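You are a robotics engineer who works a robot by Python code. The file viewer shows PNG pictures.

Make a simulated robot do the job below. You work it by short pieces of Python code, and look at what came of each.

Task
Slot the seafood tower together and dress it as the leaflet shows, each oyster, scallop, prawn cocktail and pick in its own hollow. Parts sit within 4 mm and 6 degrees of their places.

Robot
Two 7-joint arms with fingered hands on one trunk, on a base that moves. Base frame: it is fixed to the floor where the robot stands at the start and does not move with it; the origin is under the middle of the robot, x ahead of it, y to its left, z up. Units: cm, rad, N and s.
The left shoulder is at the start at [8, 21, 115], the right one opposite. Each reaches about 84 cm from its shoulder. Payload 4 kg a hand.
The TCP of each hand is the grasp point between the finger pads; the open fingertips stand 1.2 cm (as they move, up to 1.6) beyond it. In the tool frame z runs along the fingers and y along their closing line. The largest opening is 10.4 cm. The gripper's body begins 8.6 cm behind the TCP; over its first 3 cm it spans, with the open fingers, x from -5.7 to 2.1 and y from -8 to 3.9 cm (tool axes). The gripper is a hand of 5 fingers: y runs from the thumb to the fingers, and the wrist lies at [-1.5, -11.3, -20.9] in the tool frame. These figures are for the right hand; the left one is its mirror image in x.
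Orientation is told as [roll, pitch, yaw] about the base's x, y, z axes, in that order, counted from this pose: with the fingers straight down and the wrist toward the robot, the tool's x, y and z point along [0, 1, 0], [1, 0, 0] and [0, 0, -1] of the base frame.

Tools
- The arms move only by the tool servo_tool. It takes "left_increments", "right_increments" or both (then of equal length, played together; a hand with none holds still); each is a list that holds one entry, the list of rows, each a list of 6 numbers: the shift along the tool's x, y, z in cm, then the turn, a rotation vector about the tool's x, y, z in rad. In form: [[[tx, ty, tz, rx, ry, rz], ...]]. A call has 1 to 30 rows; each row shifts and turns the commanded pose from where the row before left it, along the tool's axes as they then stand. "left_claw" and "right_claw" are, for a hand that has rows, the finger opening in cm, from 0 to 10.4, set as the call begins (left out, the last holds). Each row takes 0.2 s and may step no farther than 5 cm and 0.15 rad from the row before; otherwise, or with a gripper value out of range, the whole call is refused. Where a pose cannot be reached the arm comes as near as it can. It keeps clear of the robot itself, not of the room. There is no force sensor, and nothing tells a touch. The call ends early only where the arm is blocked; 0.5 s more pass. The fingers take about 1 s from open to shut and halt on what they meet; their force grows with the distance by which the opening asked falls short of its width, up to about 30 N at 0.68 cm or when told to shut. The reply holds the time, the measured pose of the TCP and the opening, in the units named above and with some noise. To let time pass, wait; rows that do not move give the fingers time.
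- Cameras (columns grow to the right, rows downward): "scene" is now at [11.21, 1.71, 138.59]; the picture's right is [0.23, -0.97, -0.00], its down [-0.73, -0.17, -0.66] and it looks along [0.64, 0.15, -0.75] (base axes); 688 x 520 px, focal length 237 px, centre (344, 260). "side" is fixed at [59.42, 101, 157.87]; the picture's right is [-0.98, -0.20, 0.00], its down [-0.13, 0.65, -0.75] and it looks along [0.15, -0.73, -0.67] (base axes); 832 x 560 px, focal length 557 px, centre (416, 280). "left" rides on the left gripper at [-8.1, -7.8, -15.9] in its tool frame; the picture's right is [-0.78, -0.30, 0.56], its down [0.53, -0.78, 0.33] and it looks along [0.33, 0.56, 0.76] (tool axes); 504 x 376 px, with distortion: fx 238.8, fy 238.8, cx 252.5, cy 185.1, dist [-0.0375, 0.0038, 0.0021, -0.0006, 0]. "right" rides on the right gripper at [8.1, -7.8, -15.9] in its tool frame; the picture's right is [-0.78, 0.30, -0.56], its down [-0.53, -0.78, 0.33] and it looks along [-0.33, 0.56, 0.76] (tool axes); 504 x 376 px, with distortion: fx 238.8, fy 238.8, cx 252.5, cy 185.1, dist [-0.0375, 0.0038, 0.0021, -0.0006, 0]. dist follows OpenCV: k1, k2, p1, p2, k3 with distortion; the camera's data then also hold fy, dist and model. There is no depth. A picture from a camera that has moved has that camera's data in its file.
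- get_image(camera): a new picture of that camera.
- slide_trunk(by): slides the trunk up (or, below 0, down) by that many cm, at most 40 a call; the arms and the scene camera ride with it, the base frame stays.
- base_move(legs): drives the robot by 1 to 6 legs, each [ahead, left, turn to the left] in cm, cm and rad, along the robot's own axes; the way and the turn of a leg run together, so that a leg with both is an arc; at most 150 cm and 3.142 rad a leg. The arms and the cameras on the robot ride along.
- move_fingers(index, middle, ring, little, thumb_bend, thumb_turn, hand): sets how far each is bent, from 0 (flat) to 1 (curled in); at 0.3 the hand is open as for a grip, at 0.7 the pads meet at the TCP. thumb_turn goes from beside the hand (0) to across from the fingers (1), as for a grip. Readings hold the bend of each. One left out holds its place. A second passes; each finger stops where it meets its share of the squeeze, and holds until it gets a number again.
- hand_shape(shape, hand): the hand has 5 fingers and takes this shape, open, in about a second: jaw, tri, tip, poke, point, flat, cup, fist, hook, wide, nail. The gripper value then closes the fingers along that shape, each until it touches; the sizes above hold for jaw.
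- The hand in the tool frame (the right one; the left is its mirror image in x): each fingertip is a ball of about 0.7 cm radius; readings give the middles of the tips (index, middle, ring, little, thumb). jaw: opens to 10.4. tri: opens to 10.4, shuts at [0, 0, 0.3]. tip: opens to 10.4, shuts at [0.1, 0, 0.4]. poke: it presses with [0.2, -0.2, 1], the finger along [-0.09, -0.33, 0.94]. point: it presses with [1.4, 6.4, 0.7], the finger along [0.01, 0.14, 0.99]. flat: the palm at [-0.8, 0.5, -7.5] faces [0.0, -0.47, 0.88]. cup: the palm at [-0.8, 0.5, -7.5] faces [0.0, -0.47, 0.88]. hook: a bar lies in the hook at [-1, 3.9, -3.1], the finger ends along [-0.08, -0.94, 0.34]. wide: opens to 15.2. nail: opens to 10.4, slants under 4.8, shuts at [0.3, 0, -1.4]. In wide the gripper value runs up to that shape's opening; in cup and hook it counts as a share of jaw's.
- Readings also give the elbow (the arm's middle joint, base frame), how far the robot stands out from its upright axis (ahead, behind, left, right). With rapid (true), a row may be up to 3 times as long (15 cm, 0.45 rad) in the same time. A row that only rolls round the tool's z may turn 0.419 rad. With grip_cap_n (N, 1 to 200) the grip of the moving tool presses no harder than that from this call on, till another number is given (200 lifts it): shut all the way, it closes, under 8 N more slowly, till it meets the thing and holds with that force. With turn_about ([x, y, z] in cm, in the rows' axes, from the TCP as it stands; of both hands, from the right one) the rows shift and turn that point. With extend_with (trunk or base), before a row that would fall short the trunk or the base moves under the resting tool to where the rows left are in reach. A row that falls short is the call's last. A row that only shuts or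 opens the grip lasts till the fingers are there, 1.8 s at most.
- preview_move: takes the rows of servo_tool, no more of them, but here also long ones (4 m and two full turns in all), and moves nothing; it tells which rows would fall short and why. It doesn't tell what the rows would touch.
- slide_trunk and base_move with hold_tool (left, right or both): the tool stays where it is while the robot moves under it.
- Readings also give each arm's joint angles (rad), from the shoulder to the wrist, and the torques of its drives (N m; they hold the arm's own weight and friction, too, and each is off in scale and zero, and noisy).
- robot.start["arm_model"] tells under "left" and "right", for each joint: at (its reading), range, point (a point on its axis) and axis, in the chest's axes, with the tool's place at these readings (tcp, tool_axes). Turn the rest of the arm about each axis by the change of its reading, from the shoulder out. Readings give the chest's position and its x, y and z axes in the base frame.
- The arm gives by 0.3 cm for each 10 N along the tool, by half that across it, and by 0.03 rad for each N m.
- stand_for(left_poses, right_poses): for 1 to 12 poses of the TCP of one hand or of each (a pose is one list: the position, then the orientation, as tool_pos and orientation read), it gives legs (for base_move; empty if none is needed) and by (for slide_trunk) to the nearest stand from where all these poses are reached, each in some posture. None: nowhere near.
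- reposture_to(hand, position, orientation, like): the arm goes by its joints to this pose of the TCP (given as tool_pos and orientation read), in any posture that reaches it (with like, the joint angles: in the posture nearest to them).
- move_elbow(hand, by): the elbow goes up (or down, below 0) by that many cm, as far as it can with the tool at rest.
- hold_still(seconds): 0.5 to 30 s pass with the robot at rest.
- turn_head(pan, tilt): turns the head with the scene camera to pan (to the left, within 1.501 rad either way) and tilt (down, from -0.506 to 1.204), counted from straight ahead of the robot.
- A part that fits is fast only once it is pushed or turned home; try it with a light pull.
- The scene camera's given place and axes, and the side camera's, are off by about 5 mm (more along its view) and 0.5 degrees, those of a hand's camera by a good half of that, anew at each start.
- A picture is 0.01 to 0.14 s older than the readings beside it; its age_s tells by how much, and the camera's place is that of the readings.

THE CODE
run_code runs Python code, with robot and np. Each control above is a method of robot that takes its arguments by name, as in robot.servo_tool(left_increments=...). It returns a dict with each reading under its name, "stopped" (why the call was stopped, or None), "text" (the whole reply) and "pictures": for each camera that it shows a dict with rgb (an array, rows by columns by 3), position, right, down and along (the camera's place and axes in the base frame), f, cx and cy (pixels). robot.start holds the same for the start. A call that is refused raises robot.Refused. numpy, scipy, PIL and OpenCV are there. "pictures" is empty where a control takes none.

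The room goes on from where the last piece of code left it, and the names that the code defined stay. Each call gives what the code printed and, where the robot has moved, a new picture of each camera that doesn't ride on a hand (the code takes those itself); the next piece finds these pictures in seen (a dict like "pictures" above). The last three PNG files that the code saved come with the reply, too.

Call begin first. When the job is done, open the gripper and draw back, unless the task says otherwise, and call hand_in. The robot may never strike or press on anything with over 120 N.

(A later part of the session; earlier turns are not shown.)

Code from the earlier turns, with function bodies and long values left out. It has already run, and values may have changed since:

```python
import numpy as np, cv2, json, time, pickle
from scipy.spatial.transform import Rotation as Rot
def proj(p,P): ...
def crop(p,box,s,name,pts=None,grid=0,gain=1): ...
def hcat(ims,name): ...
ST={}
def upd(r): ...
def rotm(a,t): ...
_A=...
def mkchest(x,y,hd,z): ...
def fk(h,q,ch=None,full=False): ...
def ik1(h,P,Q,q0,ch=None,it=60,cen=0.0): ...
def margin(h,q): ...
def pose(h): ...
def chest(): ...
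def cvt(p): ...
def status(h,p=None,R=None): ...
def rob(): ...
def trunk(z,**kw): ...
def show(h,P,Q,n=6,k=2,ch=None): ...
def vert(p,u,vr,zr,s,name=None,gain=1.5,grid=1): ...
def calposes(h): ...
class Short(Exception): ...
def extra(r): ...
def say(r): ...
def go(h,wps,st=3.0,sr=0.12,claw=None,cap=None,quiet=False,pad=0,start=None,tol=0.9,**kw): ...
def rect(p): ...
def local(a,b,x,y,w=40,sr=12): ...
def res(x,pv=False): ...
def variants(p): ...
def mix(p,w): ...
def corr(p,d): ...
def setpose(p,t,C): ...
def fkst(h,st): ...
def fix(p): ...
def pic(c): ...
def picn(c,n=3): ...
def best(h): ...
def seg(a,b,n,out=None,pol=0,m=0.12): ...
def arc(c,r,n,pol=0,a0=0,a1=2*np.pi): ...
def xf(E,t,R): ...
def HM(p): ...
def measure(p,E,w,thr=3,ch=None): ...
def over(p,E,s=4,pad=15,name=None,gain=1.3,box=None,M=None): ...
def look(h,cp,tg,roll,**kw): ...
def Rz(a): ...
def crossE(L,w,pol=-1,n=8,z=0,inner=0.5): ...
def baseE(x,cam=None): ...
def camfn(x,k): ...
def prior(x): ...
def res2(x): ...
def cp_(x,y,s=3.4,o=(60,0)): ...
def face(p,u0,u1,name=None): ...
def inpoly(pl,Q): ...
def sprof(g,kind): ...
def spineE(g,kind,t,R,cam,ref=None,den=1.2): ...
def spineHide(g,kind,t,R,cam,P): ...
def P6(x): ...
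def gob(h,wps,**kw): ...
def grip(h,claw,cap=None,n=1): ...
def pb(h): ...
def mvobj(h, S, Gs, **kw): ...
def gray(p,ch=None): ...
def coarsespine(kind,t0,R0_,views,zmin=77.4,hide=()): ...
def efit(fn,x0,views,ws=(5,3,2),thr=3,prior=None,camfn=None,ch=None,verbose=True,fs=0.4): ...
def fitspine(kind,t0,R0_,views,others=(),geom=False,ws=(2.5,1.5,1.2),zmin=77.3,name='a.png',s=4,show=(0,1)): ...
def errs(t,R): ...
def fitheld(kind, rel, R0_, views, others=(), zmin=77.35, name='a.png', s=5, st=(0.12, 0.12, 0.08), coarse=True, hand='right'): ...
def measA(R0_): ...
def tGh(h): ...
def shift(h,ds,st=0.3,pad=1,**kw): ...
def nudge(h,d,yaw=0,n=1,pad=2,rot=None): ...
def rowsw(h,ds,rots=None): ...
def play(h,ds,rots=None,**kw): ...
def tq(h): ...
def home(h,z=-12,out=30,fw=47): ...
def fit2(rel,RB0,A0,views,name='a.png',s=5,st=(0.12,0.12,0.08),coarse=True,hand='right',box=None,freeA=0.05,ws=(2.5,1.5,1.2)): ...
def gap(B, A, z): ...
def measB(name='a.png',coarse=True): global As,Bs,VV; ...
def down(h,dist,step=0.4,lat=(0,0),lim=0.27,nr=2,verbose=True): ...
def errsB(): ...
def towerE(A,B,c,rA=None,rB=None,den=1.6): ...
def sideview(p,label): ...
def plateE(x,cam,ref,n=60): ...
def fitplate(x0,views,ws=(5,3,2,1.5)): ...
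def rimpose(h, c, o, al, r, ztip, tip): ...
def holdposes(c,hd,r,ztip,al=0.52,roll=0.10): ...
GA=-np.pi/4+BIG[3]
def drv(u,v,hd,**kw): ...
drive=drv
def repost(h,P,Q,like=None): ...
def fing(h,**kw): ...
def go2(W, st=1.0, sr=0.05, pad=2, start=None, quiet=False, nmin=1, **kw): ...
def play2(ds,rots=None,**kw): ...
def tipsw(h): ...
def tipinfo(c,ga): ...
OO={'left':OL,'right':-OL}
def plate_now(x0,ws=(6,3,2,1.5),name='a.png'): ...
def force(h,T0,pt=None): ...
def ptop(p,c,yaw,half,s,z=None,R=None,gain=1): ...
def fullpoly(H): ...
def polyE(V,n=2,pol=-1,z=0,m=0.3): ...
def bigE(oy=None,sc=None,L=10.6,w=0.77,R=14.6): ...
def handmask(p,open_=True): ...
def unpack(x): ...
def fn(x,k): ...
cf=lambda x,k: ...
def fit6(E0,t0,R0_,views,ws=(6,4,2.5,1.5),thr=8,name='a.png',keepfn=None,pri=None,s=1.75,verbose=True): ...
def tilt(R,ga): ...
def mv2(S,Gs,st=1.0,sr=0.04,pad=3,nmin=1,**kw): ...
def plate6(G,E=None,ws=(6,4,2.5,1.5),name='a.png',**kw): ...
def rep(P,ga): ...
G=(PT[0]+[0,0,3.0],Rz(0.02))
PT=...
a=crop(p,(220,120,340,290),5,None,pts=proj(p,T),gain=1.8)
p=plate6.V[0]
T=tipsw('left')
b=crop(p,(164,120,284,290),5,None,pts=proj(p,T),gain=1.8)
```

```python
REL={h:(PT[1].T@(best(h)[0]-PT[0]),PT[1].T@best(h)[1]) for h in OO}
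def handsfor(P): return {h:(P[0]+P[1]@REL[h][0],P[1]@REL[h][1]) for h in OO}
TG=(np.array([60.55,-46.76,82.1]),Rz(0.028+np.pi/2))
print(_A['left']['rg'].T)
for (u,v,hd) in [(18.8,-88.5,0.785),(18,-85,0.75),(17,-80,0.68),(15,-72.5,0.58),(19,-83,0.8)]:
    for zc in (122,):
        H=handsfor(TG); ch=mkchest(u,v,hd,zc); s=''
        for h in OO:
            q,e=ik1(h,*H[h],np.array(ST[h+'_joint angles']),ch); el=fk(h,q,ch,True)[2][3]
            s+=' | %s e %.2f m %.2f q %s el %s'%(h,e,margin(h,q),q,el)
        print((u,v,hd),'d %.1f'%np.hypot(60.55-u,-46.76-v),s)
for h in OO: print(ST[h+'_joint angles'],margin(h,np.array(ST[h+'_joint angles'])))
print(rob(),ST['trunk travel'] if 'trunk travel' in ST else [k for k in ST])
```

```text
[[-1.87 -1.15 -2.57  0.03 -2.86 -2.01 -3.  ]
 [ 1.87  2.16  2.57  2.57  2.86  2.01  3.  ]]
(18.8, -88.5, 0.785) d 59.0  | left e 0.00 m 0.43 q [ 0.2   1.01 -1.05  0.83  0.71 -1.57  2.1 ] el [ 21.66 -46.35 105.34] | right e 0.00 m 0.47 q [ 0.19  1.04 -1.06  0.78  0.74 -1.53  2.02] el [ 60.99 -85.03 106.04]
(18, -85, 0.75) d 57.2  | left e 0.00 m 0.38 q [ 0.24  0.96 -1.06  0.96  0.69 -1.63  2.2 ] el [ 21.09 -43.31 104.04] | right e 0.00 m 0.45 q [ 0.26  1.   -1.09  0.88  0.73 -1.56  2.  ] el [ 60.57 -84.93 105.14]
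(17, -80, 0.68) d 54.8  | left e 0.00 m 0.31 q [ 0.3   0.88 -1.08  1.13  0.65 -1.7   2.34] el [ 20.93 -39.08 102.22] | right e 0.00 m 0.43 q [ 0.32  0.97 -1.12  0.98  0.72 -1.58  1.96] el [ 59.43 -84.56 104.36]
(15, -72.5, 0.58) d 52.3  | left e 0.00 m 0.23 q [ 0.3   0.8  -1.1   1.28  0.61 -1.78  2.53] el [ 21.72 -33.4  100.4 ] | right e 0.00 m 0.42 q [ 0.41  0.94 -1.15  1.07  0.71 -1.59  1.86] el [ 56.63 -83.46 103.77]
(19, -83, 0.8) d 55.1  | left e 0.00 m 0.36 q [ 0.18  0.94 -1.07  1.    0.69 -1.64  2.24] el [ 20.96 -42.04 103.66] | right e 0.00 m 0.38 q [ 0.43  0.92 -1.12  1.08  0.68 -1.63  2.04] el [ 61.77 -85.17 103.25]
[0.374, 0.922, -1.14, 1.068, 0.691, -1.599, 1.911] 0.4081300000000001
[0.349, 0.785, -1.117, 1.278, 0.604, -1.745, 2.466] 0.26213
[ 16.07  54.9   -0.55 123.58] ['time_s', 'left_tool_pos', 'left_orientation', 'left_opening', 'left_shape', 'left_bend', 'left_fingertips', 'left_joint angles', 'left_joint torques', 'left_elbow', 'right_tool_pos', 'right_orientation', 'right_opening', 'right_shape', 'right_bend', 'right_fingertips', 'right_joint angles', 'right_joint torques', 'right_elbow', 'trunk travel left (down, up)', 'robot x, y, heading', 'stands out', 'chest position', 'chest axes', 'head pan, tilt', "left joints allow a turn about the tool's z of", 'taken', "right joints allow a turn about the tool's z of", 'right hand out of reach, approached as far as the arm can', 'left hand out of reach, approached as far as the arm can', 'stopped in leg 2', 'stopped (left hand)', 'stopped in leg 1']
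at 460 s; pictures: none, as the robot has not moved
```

```python
def pred(h=None):
    # plate pose predicted from both hands
    Ps=[]
    for k in OO:
        t,R=best(k); Q=R@REL[k][1].T; Ps.append((t-Q@REL[k][0],Q))
    return (Ps[0][0]+Ps[1][0])/2, Rot.from_matrix([Ps[0][1],Ps[1][1]]).mean().as_matrix()
def gaof(P): return np.arctan2(P[1][1,0],P[1][0,0])+GOFF
GOFF=-np.pi/4
trunk(133.6)
PT=plate6(pred(),name=None); rep(PT,gaof(PT))
G=(PT[0]+[0,0,1.5],Rz(0.02+0.14)); mv2(PT,[G],sr=0.02,pad=2)
PT=plate6(G,name=None); rep(PT,gaof(PT))
G=(PT[0],Rz(0.02+0.285)); mv2(PT,[G],sr=0.02,pad=2)
PT=plate6(G); rep(PT,gaof(PT))
for h in OO: status(h)
print(rob())
```

```text
robot [ 16.15  54.89  -0.55 133.61]
fit n [96, 102] mad [0.24 0.16]
pose [61.51 29.34 92.41] rot [0.0048, 0.0061, 0.0185] cam [0.72 0.84]
pitch(front up) -0.008 roll(left up) -0.001
  left r [13.82 13.56 14.03 16.23 10.9 ] fw [ 2.01 -0.2  -2.09 -3.36  1.04] dz [-1.98 -2.05 -1.98 -1.55  0.11] bend [0.55, 0.56, 0.55, 0.45, 0.62] F [-2.07 -2.02  4.99]
  right r [14.11 13.25 14.03 16.13  9.8 ] fw [ 1.81 -0.01 -1.62 -3.08  1.06] dz [-2.6  -2.62 -1.78 -1.71  0.24] bend [0.49, 0.54, 0.57, 0.44, 0.6] F [ 2.65  1.91 11.23]
fit n [96, 102] mad [0.22 0.18]
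pose [61.59 29.28 94.01] rot [-0.0026, -0.0033, 0.1613] cam [0.88 0.68]
pitch(front up) 0.004 roll(left up) 0.000
  left r [13.81 13.54 13.99 16.19 10.89] fw [ 2.02 -0.18 -2.08 -3.36  1.06] dz [-1.97 -2.04 -1.97 -1.54  0.13] bend [0.55, 0.56, 0.55, 0.45, 0.62] F [-2.4  -3.18  3.11]
  right r [14.09 13.08 14.01 16.11  9.79] fw [ 1.83  0.09 -1.6  -3.07  1.08] dz [-2.61 -2.59 -1.79 -1.73  0.24] bend [0.49, 0.54, 0.57, 0.44, 0.6] F [ 2.61  2.14 10.34]
fit n [95, 101] mad [0.22 0.18]
pose [61.53 29.32 94.  ] rot [-0.0013, -0.0014, 0.307] cam [0.73 0.51]
pitch(front up) 0.002 roll(left up) 0.000
  left r [13.94 13.57 14.04 16.24 10.91] fw [ 2.01 -0.2  -2.1  -3.37  1.03] dz [-1.9  -2.02 -1.95 -1.51  0.14] bend [0.55, 0.56, 0.55, 0.45, 0.62] F [-1.52 -2.62  2.14]
  right r [14.12 13.24 14.01 16.1  10.  ] fw [ 1.86  0.09 -1.56 -3.04  1.18] dz [-2.6  -2.68 -1.77 -1.72  0.13] bend [0.49, 0.54, 0.56, 0.44, 0.6] F [ 2.2   0.99 11.  ]
left pos [67.69 39.29 93.61] ori [-0.022, 0.529, 1.082] open 2.10 q [ 0.46  0.82 -1.12  1.29  0.62 -1.74  2.23] elb [ 55.09  68.67 112.38] t 466
right pos [57.05 18.51 93.38] ori [0.025, 0.53, -2.041] open 3.59 q [ 0.31  0.9  -1.11  1.15  0.66 -1.68  2.15] elb [ 25.11  14.39 113.77] t 466
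[ 16.14  54.9   -0.55 133.62]
at 466 s; pictures: scene, side, a.png
```

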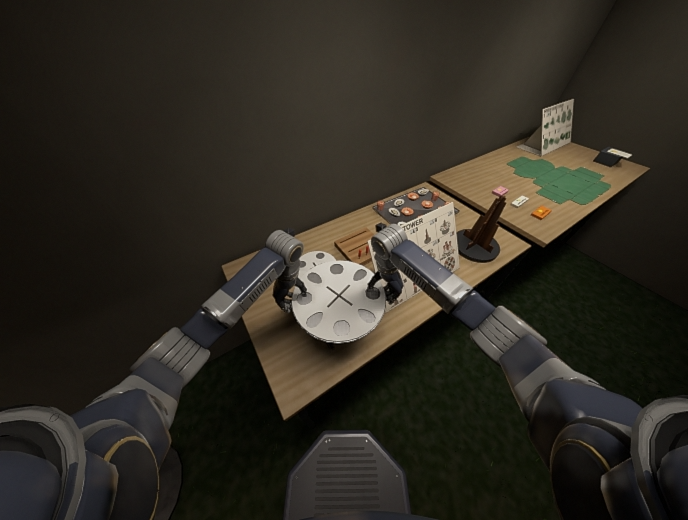

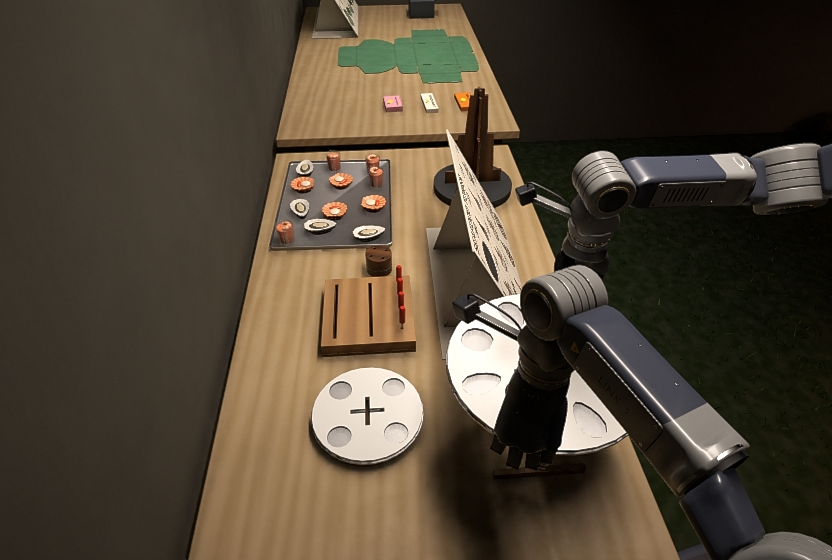

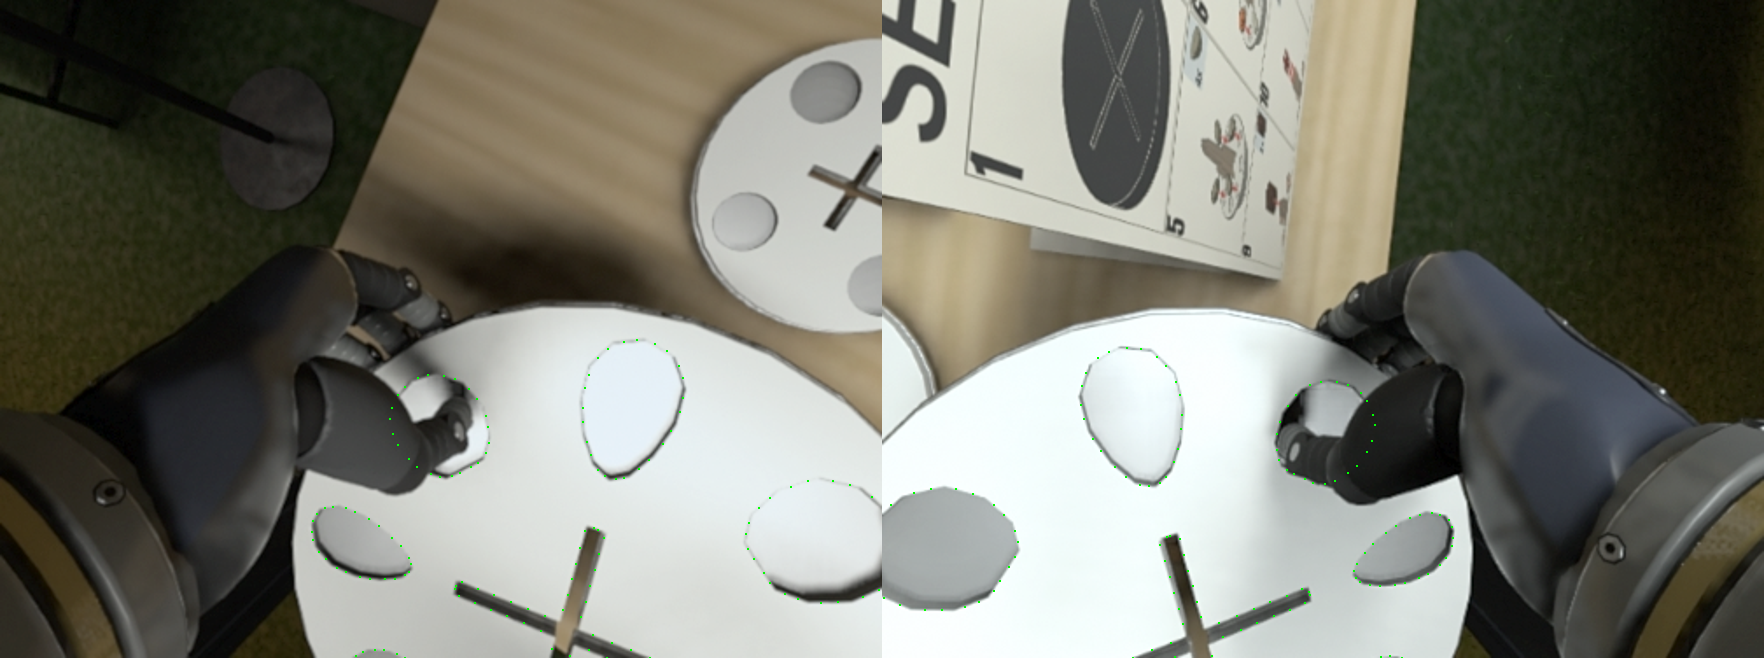

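```python
print(ST['trunk travel left (down, up)'])
trunk(145.8)
drive(4,58,-0.55)
PT=plate6(pred(),name=None); rep(PT,gaof(PT))
p=picn('side',3); crop(p,(300,330,700,560),4,'a.png',gain=1.4)
say(robot.turn_head(pan=-1.2,tilt=0.75)); p=picn('scene',4); crop(p,None,2,'b.png',gain=2.2,pts=proj(p,[[u,v,0] for u in(-40,-20,0,20) for v in range(-140,41,20)]))
say(robot.turn_head(pan=0,tilt=0.85))
```

```text
[-71.0, 13.0]
robot [ 16.22  54.75  -0.55 145.64]
robot [  3.57  58.25  -0.55 145.58]
fit n [95, 100] mad [0.17 0.18]
pose [ 49.01  32.69 106.18] rot [-0.0032, -0.0002, 0.3075] cam [0.86 0.88]
pitch(front up) 0.002 roll(left up) -0.002
  left r [13.78 13.57 14.04 16.24 10.9 ] fw [ 1.97 -0.24 -2.14 -3.41  0.99] dz [-2.05 -2.02 -1.95 -1.51  0.13] bend [0.55, 0.56, 0.55, 0.45, 0.62] F [-1.44 -3.33  2.54]
  right r [14.1  13.22 13.96 16.07  9.77] fw [ 1.87  0.1  -1.54 -3.04  1.16] dz [-2.58 -2.66 -1.8  -1.7   0.29] bend [0.49, 0.53, 0.56, 0.44, 0.6] F [ 4.06  1.39 10.46]
at 474 s; pictures: scene, side, a.png, b.png
```

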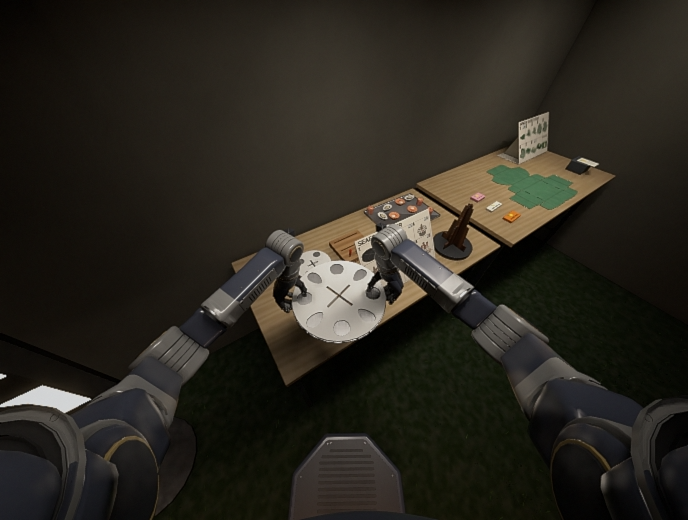

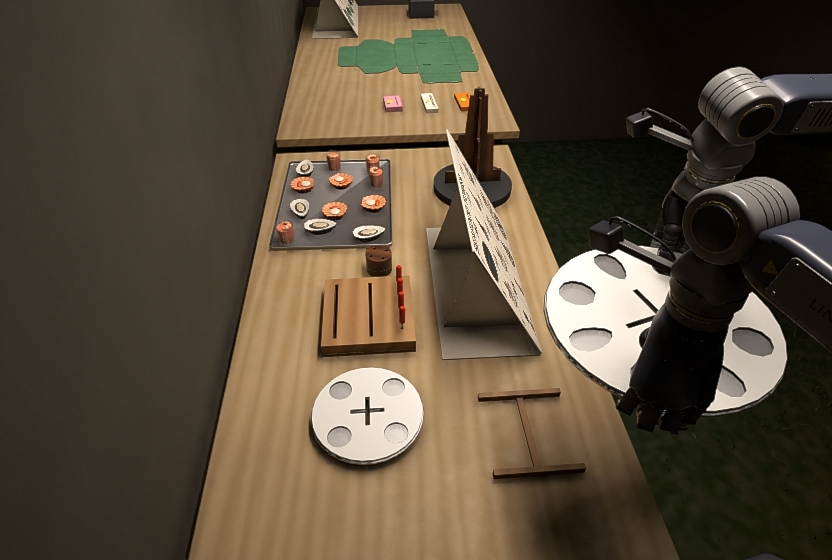

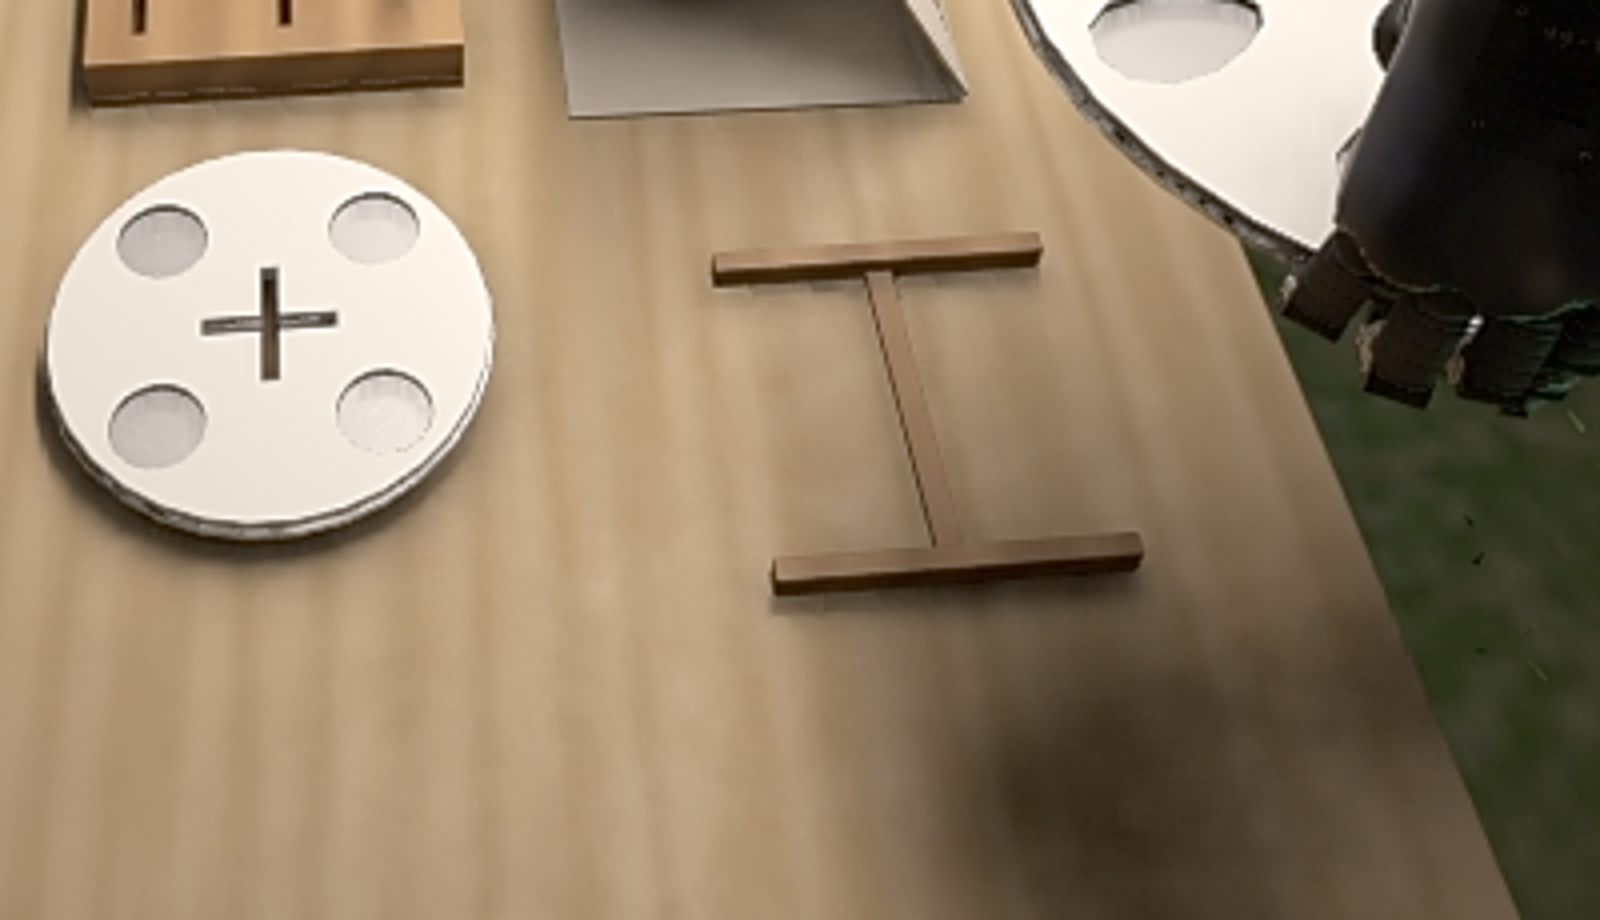

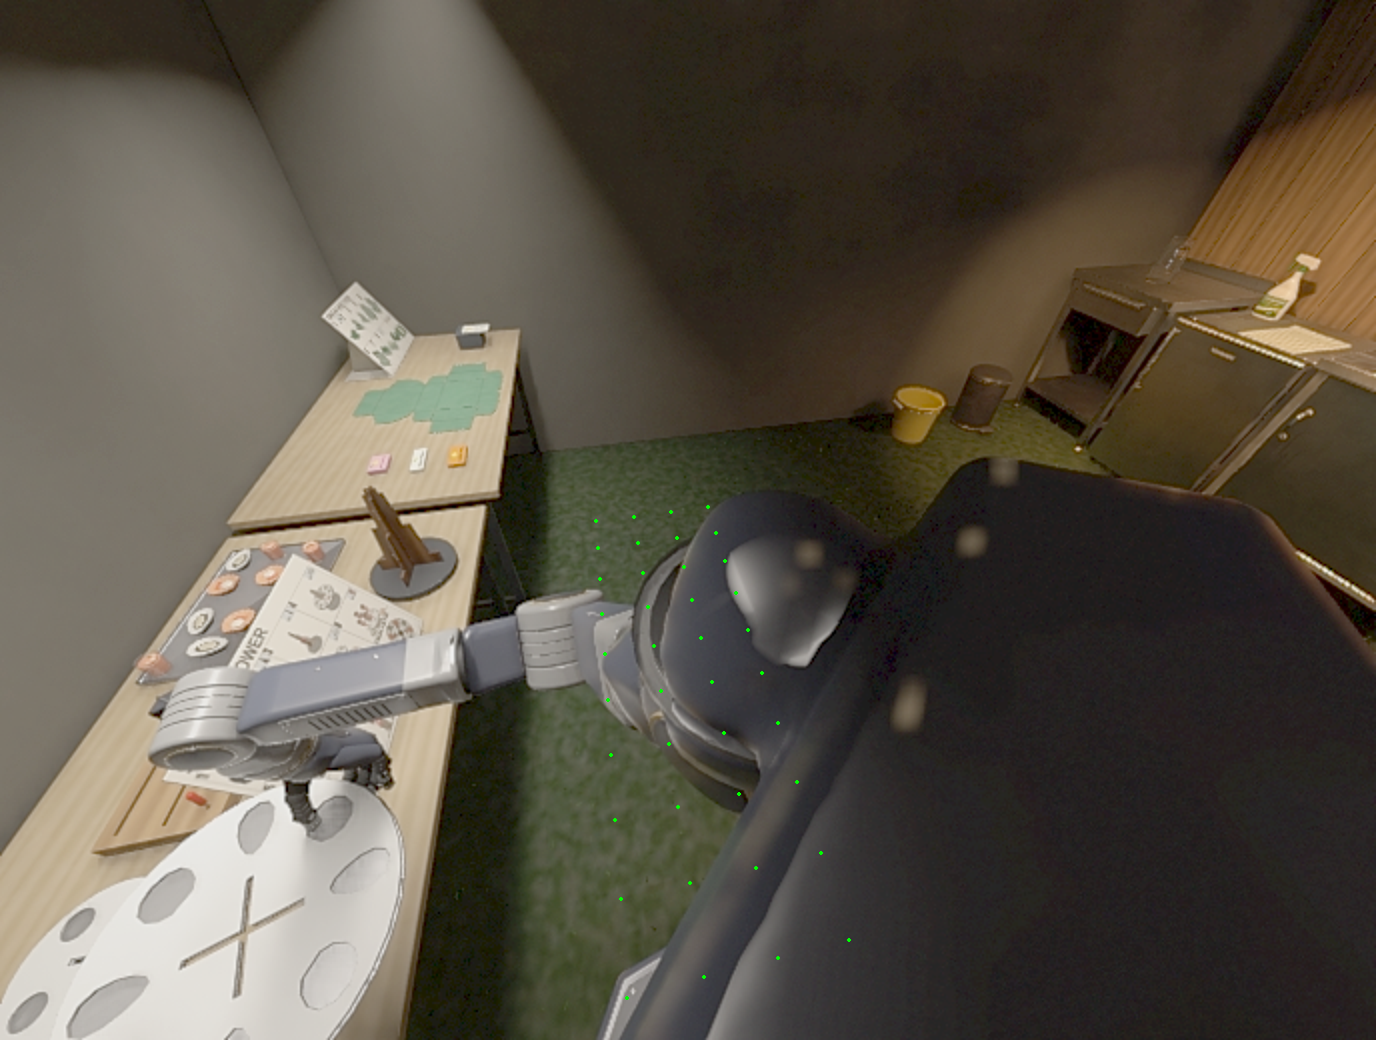

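```python
drive(-6,50,-0.9)
PT=plate6(pred(),name=None); rep(PT,gaof(PT))
drive(-11,-30,-0.9)
PT=plate6(pred(),name=None); rep(PT,gaof(PT))
```

```text
robot [ -6.13  49.87  -0.9  145.51]
fit n [101, 101] mad [0.19 0.18]
pose [ 27.79  10.22 106.19] rot [-0.0006, -0.0003, -0.0415] cam [0.56 0.58]
pitch(front up) 0.001 roll(left up) -0.000
  left r [13.77 13.56 14.03 16.23 10.9 ] fw [ 2.02 -0.2  -2.09 -3.36  1.03] dz [-2.07 -2.05 -1.98 -1.55  0.12] bend [0.55, 0.56, 0.55, 0.45, 0.62] F [-2.11 -1.59  2.46]
  right r [14.17 13.14 13.94 16.14  9.8 ] fw [ 1.85  0.03 -1.62 -3.15  1.04] dz [-2.64 -2.6  -1.72 -1.74  0.26] bend [0.49, 0.53, 0.57, 0.44, 0.6] F [ 4.3  -0.11 10.28]
robot [-10.62 -30.94  -0.89 145.68]
fit n [88, 95] mad [0.26 0.23]
pose [ 23.61 -70.25 106.24] rot [-0.007, -0.0163, -0.0315] cam [0.28 0.4 ]
pitch(front up) 0.016 roll(left up) 0.007
  left r [13.71 13.73 13.89 16.41 10.01] fw [ 1.94 -0.29 -2.16 -3.44  0.79] dz [-2.03 -2.28 -1.89 -1.74  0.12] bend [0.59, 0.56, 0.58, 0.45, 0.61] F [-3.61 -0.98  3.59]
  right r [14.13 13.12 13.95 16.08  9.75] fw [ 1.84 -0.07 -1.69 -3.15  1.07] dz [-2.74 -2.73 -1.85 -1.76  0.16] bend [0.49, 0.53, 0.57, 0.44, 0.6] F [2.54 0.82 9.27]
at 481 s; pictures: scene, side
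```

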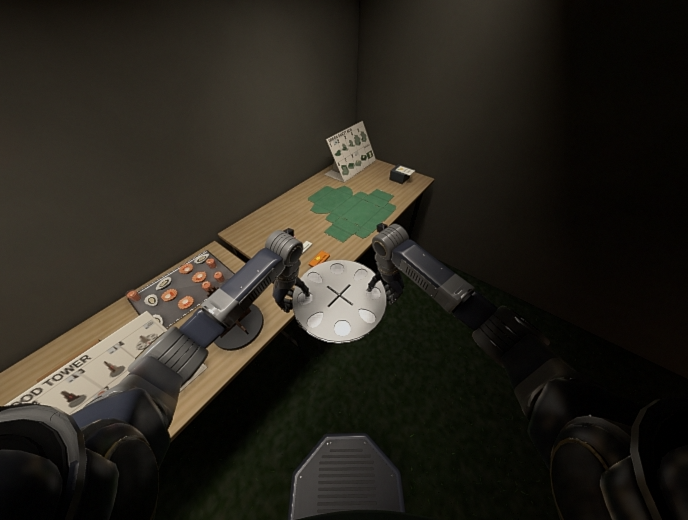

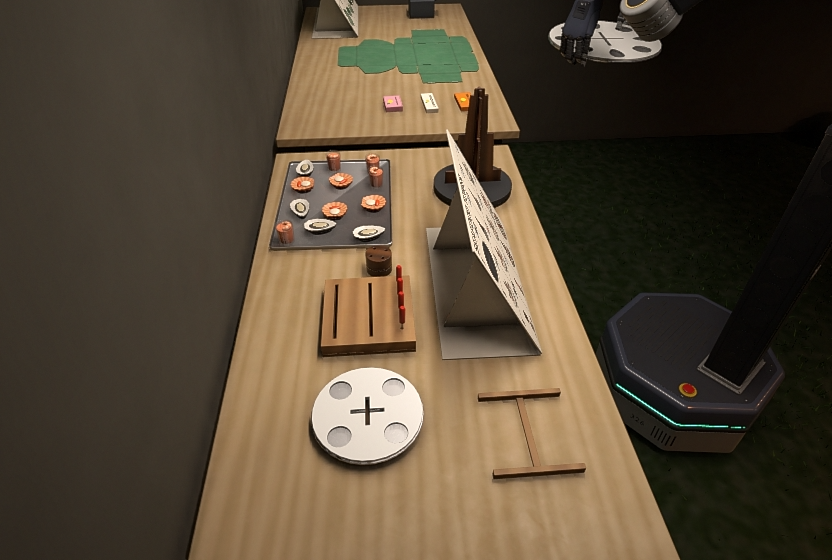

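```python
say(robot.hold_still(seconds=2))
PT=plate6(pred()); rep(PT,gaof(PT))
for h in OO: print(ST[h+'_fingertips'])
```

```text
fit n [87, 96] mad [0.21 0.2 ]
pose [ 23.54 -70.18 106.26] rot [-0.0107, -0.0183, -0.0327] cam [0.66 0.75]
pitch(front up) 0.020 roll(left up) 0.005
  left r [13.72 13.73 13.88 16.39 10.01] fw [ 2.01 -0.22 -2.09 -3.38  0.86] dz [-2.03 -2.26 -1.87 -1.71  0.13] bend [0.59, 0.56, 0.58, 0.45, 0.61] F [-3.07 -1.94  3.46]
  right r [14.07 13.11 13.94 16.08  9.74] fw [ 1.74 -0.06 -1.68 -3.14  1.08] dz [-2.84 -2.75 -1.87 -1.78  0.14] bend [0.49, 0.53, 0.57, 0.44, 0.6] F [ 3.55 -0.11  9.19]
[[-1.13, 2.19, 0.32], [1.1, 2.45, 0.44], [2.97, 2.25, 0.1], [4.25, 4.17, -1.22], [0.03, -2.0, 0.3]]
[[0.76, 3.15, 0.7], [-1.05, 2.37, 1.05], [-2.66, 2.56, -0.09], [-4.11, 4.18, -1.15], [0.09, -2.05, 0.29]]
at 483 s; pictures: scene, side, a.png
```

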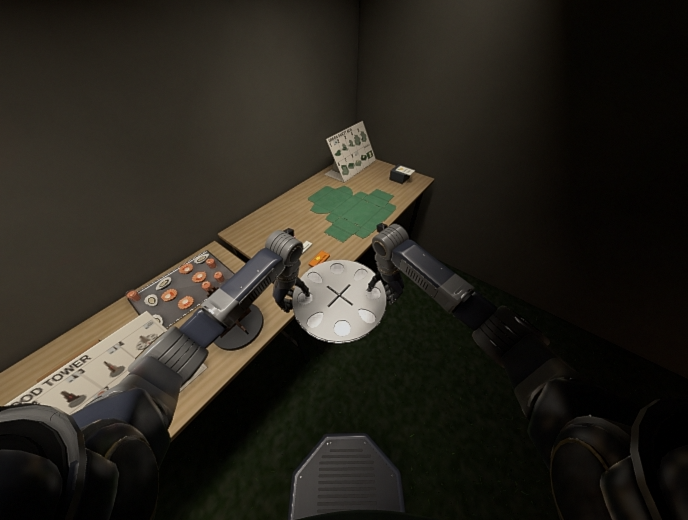

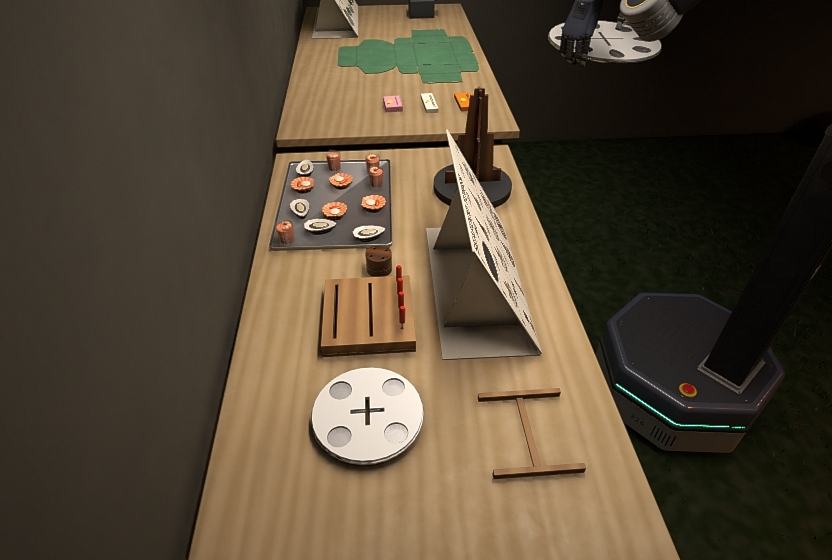

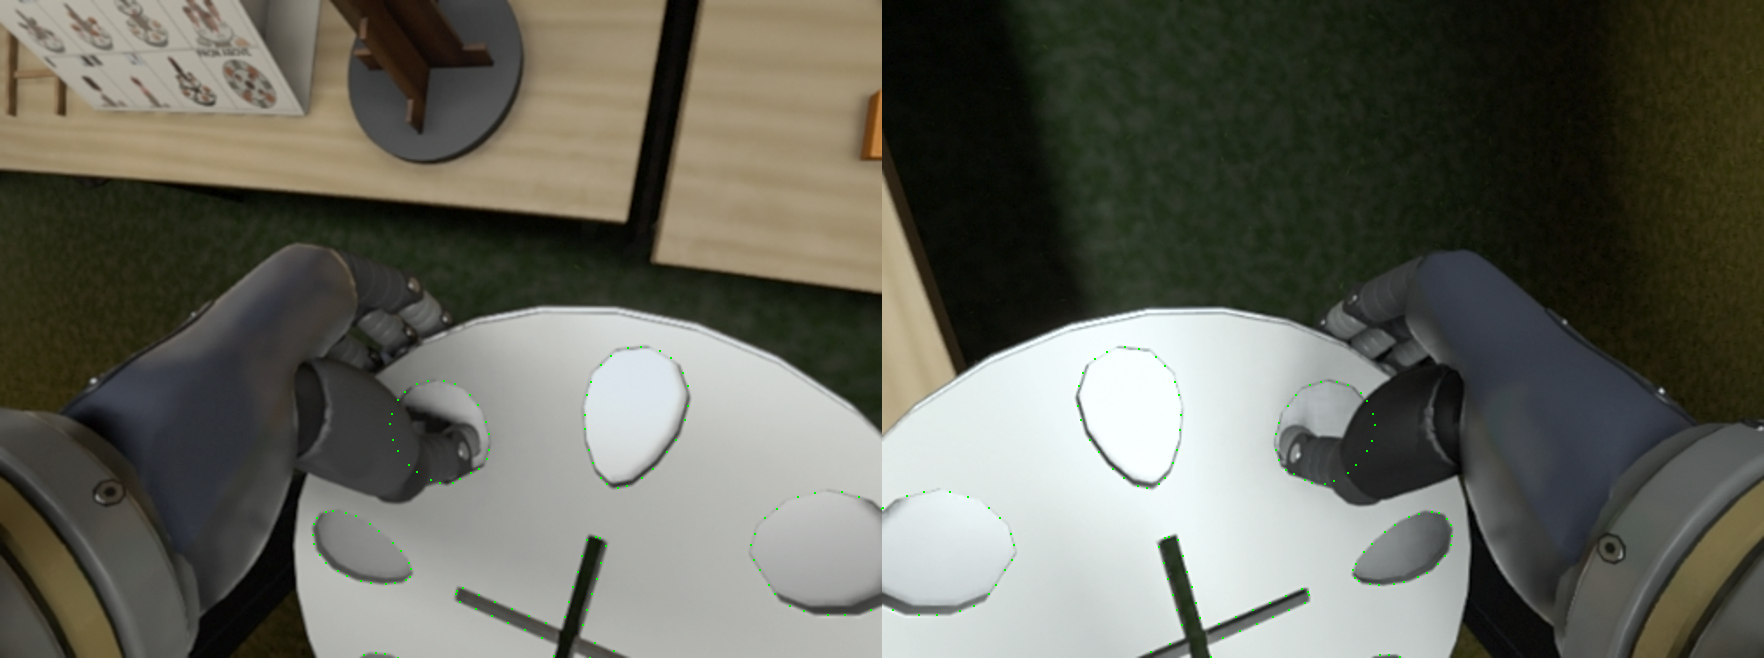

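```python
drive(-8,-70,-0.89)
drive(-5,-103.2,-0.89)
PT=plate6(pred(),name=None); rep(PT,gaof(PT))
drive(-5,-103.2,-0.1)
PT=plate6(pred(),name=None); rep(PT,gaof(PT))
drive(-5,-103.2,0.73)
PT=plate6(pred()); rep(PT,gaof(PT))
```

```text
robot [ -7.99 -69.81  -0.88 145.66]
robot [  -4.66 -103.09   -0.88  145.72]
fit n [98, 98] mad [0.19 0.17]
pose [  29.77 -142.03  106.34] rot [-0.0148, -0.019, -0.0231] cam [0.54 0.74]
pitch(front up) 0.024 roll(left up) 0.003
  left r [13.71 13.72 13.87 16.38 10.  ] fw [ 2.02 -0.22 -2.08 -3.37  0.87] dz [-2.1  -2.32 -1.92 -1.76  0.06] bend [0.59, 0.56, 0.58, 0.45, 0.61] F [-2.57 -2.57  3.38]
  right r [14.03 13.17 13.95 16.12  9.79] fw [ 1.85  0.31 -1.53 -3.18  1.07] dz [-2.8  -2.75 -1.82 -1.78  0.13] bend [0.49, 0.52, 0.58, 0.44, 0.6] F [ 3.76 -0.06  8.83]
robot [  -4.88 -102.7    -0.11  145.56]
fit n [96, 96] mad [0.18 0.17]
pose [  47.1  -106.47  106.23] rot [-0.0204, -0.0233, 0.7545] cam [1.1  1.01]
pitch(front up) 0.031 roll(left up) 0.002
  left r [13.77 13.69 13.84 16.36  9.96] fw [ 2.   -0.21 -2.07 -3.35  0.89] dz [-1.95 -2.29 -1.87 -1.69  0.08] bend [0.59, 0.56, 0.57, 0.45, 0.61] F [-0.72 -3.58  3.53]
  right r [14.01 13.08 13.91 16.12  9.78] fw [ 1.77  0.22 -1.57 -3.23  1.04] dz [-2.82 -2.96 -1.77 -1.76  0.11] bend [0.49, 0.52, 0.57, 0.44, 0.6] F [1.55 2.27 8.88]
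robot [  -5.09 -102.91    0.72  145.65]
fit n [95, 91] mad [0.21 0.27]
pose [ 32.48 -66.92 106.18] rot [-0.0255, -0.0282, 1.5863] cam [0.76 0.66]
pitch(front up) 0.038 roll(left up) 0.002
  left r [13.82 13.8  13.95 16.47 10.08] fw [ 1.99 -0.23 -2.09 -3.37  0.89] dz [-2.03 -2.33 -1.9  -1.72  0.03] bend [0.6, 0.56, 0.58, 0.45, 0.6] F [ 1.91 -2.71  3.62]
  right r [14.13 13.25 14.02 16.21  9.91] fw [ 1.84  0.36 -1.5  -3.16  1.12] dz [-2.84 -2.91 -1.77 -1.76  0.12] bend [0.5, 0.52, 0.58, 0.44, 0.6] F [0.27 3.11 8.09]
at 530 s; pictures: scene, side, a.png
```

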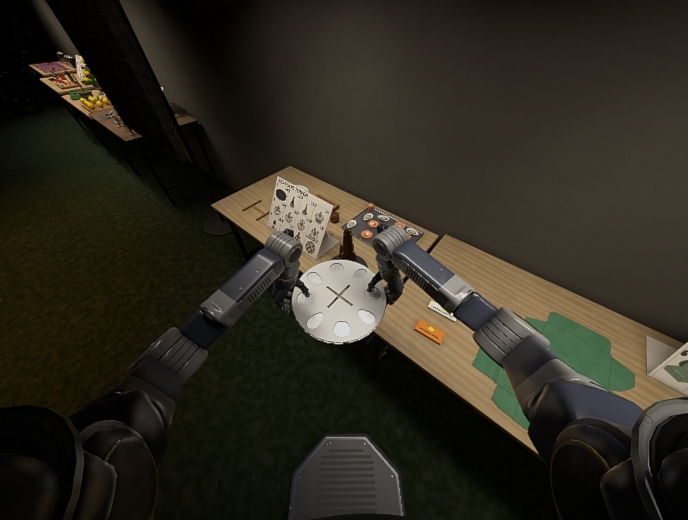

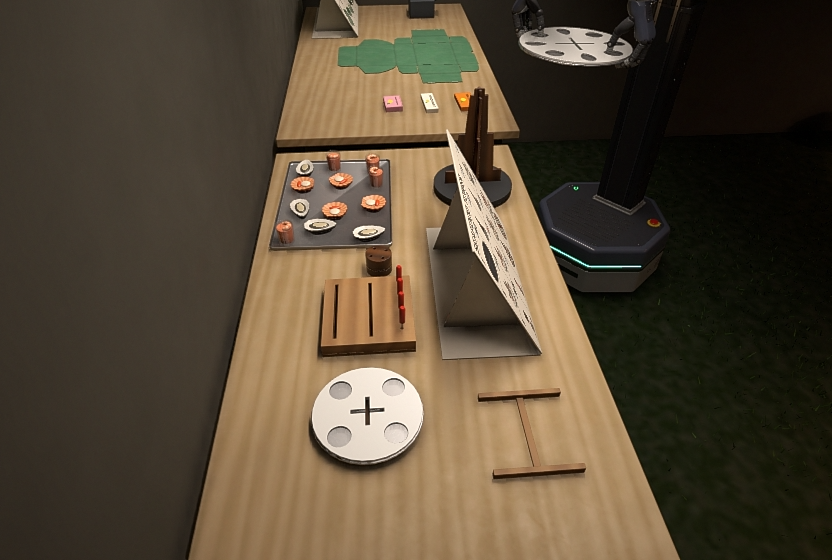

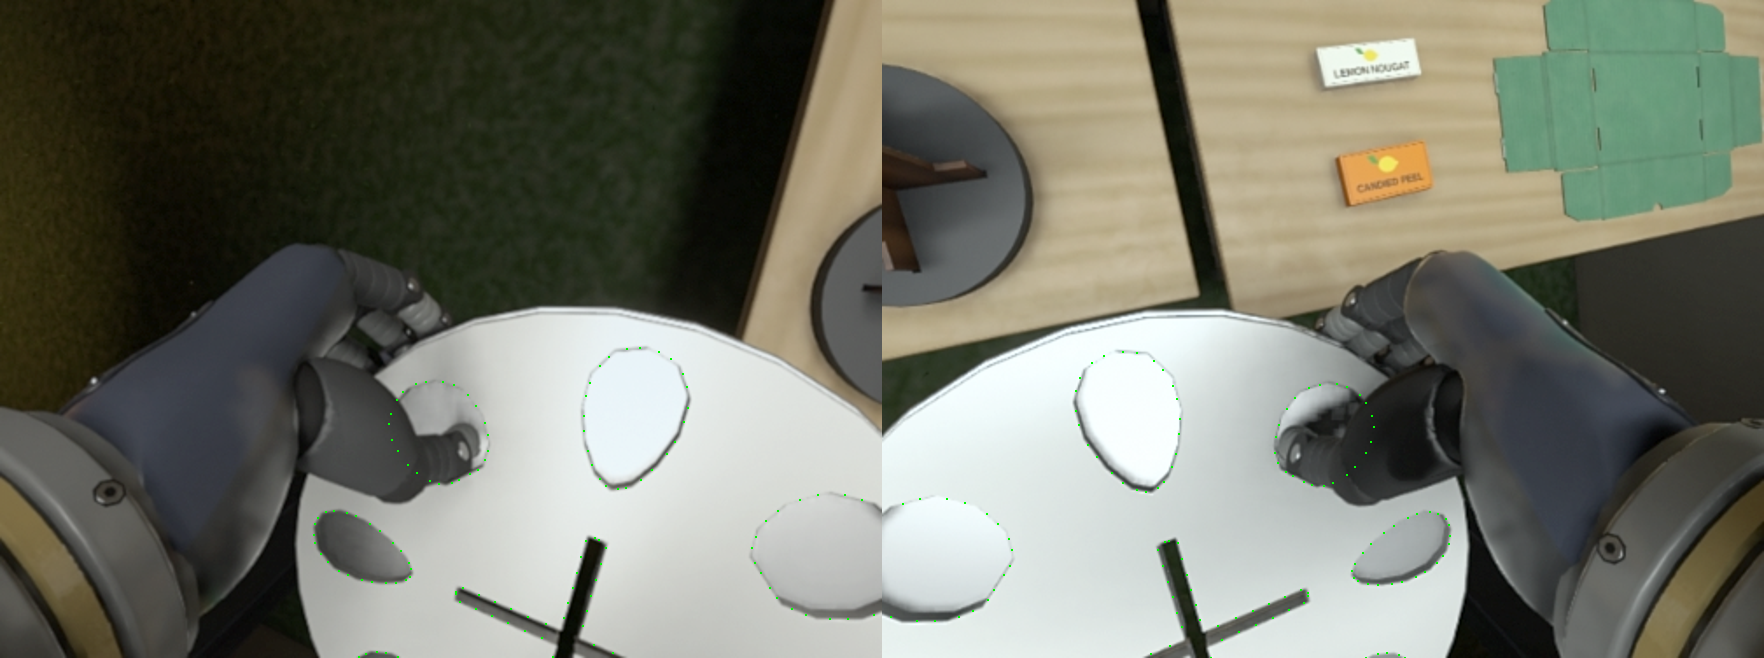

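```python
x_,y_,a_,z_=rob()
G=(np.array([x_+57.7*np.cos(a_-0.028),y_+57.7*np.sin(a_-0.028),106.3]),Rz(a_+0.869))
mv2(PT,[G],st=0.8,sr=0.02)
PT=plate6(G,name=None); rep(PT,gaof(PT))
REL={h:(PT[1].T@(best(h)[0]-PT[0]),PT[1].T@best(h)[1]) for h in OO}
drive(3.0,-96.0,0.73)
PT=plate6(pred()); rep(PT,gaof(PT))
for h in OO: status(h)
```

```text
fit n [94, 89] mad [0.2  0.25]
pose [ 39.3  -66.04 106.27] rot [-0.0026, -0.0051, 1.593] cam [0.61 0.59]
pitch(front up) 0.005 roll(left up) 0.002
  left r [13.79 13.78 13.91 16.47 10.07] fw [ 1.95 -0.26 -2.15 -3.39  0.85] dz [-2.04 -2.33 -1.85 -1.71  0.05] bend [0.6, 0.56, 0.58, 0.45, 0.6] F [ 2.26 -1.6   6.15]
  right r [14.09 13.2  13.97 16.16  9.89] fw [ 1.86  0.39 -1.47 -3.13  1.16] dz [-2.86 -2.93 -1.79 -1.79  0.13] bend [0.5, 0.52, 0.57, 0.44, 0.6] F [ 0.49  2.79 11.06]
robot [  2.94 -95.69   0.72 145.61]
fit n [97, 85] mad [0.18 0.23]
pose [ 47.27 -58.91 106.13] rot [-0.0026, -0.0058, 1.5955] cam [0.64 0.68]
pitch(front up) 0.006 roll(left up) 0.002
  left r [13.79 13.77 14.01 16.45 10.06] fw [ 1.99 -0.23 -2.15 -3.36  0.89] dz [-2.03 -2.31 -1.87 -1.69  0.07] bend [0.6, 0.56, 0.57, 0.45, 0.6] F [ 1.26 -2.04  6.66]
  right r [14.13 13.25 14.05 16.23  9.92] fw [ 1.78  0.31 -1.7  -3.21  1.08] dz [-2.86 -2.93 -1.83 -1.78  0.12] bend [0.5, 0.52, 0.58, 0.44, 0.6] F [-0.08  2.21 12.45]
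left pos [ 39.32 -49.95 105.42] ori [0.024, 0.537, 2.391] open 2.72 q [ 0.21  0.98 -1.03  0.92  0.71 -1.65  2.19] elb [  7.59 -54.69 128.08] t 535
right pos [ 56.53 -66.29 105.33] ori [-0.012, 0.543, -0.778] open 3.50 q [ 0.24  1.03 -1.05  0.82  0.74 -1.58  1.94] elb [ 45.6  -96.52 129.55] t 535
at 535 s; pictures: scene, side, a.png
```

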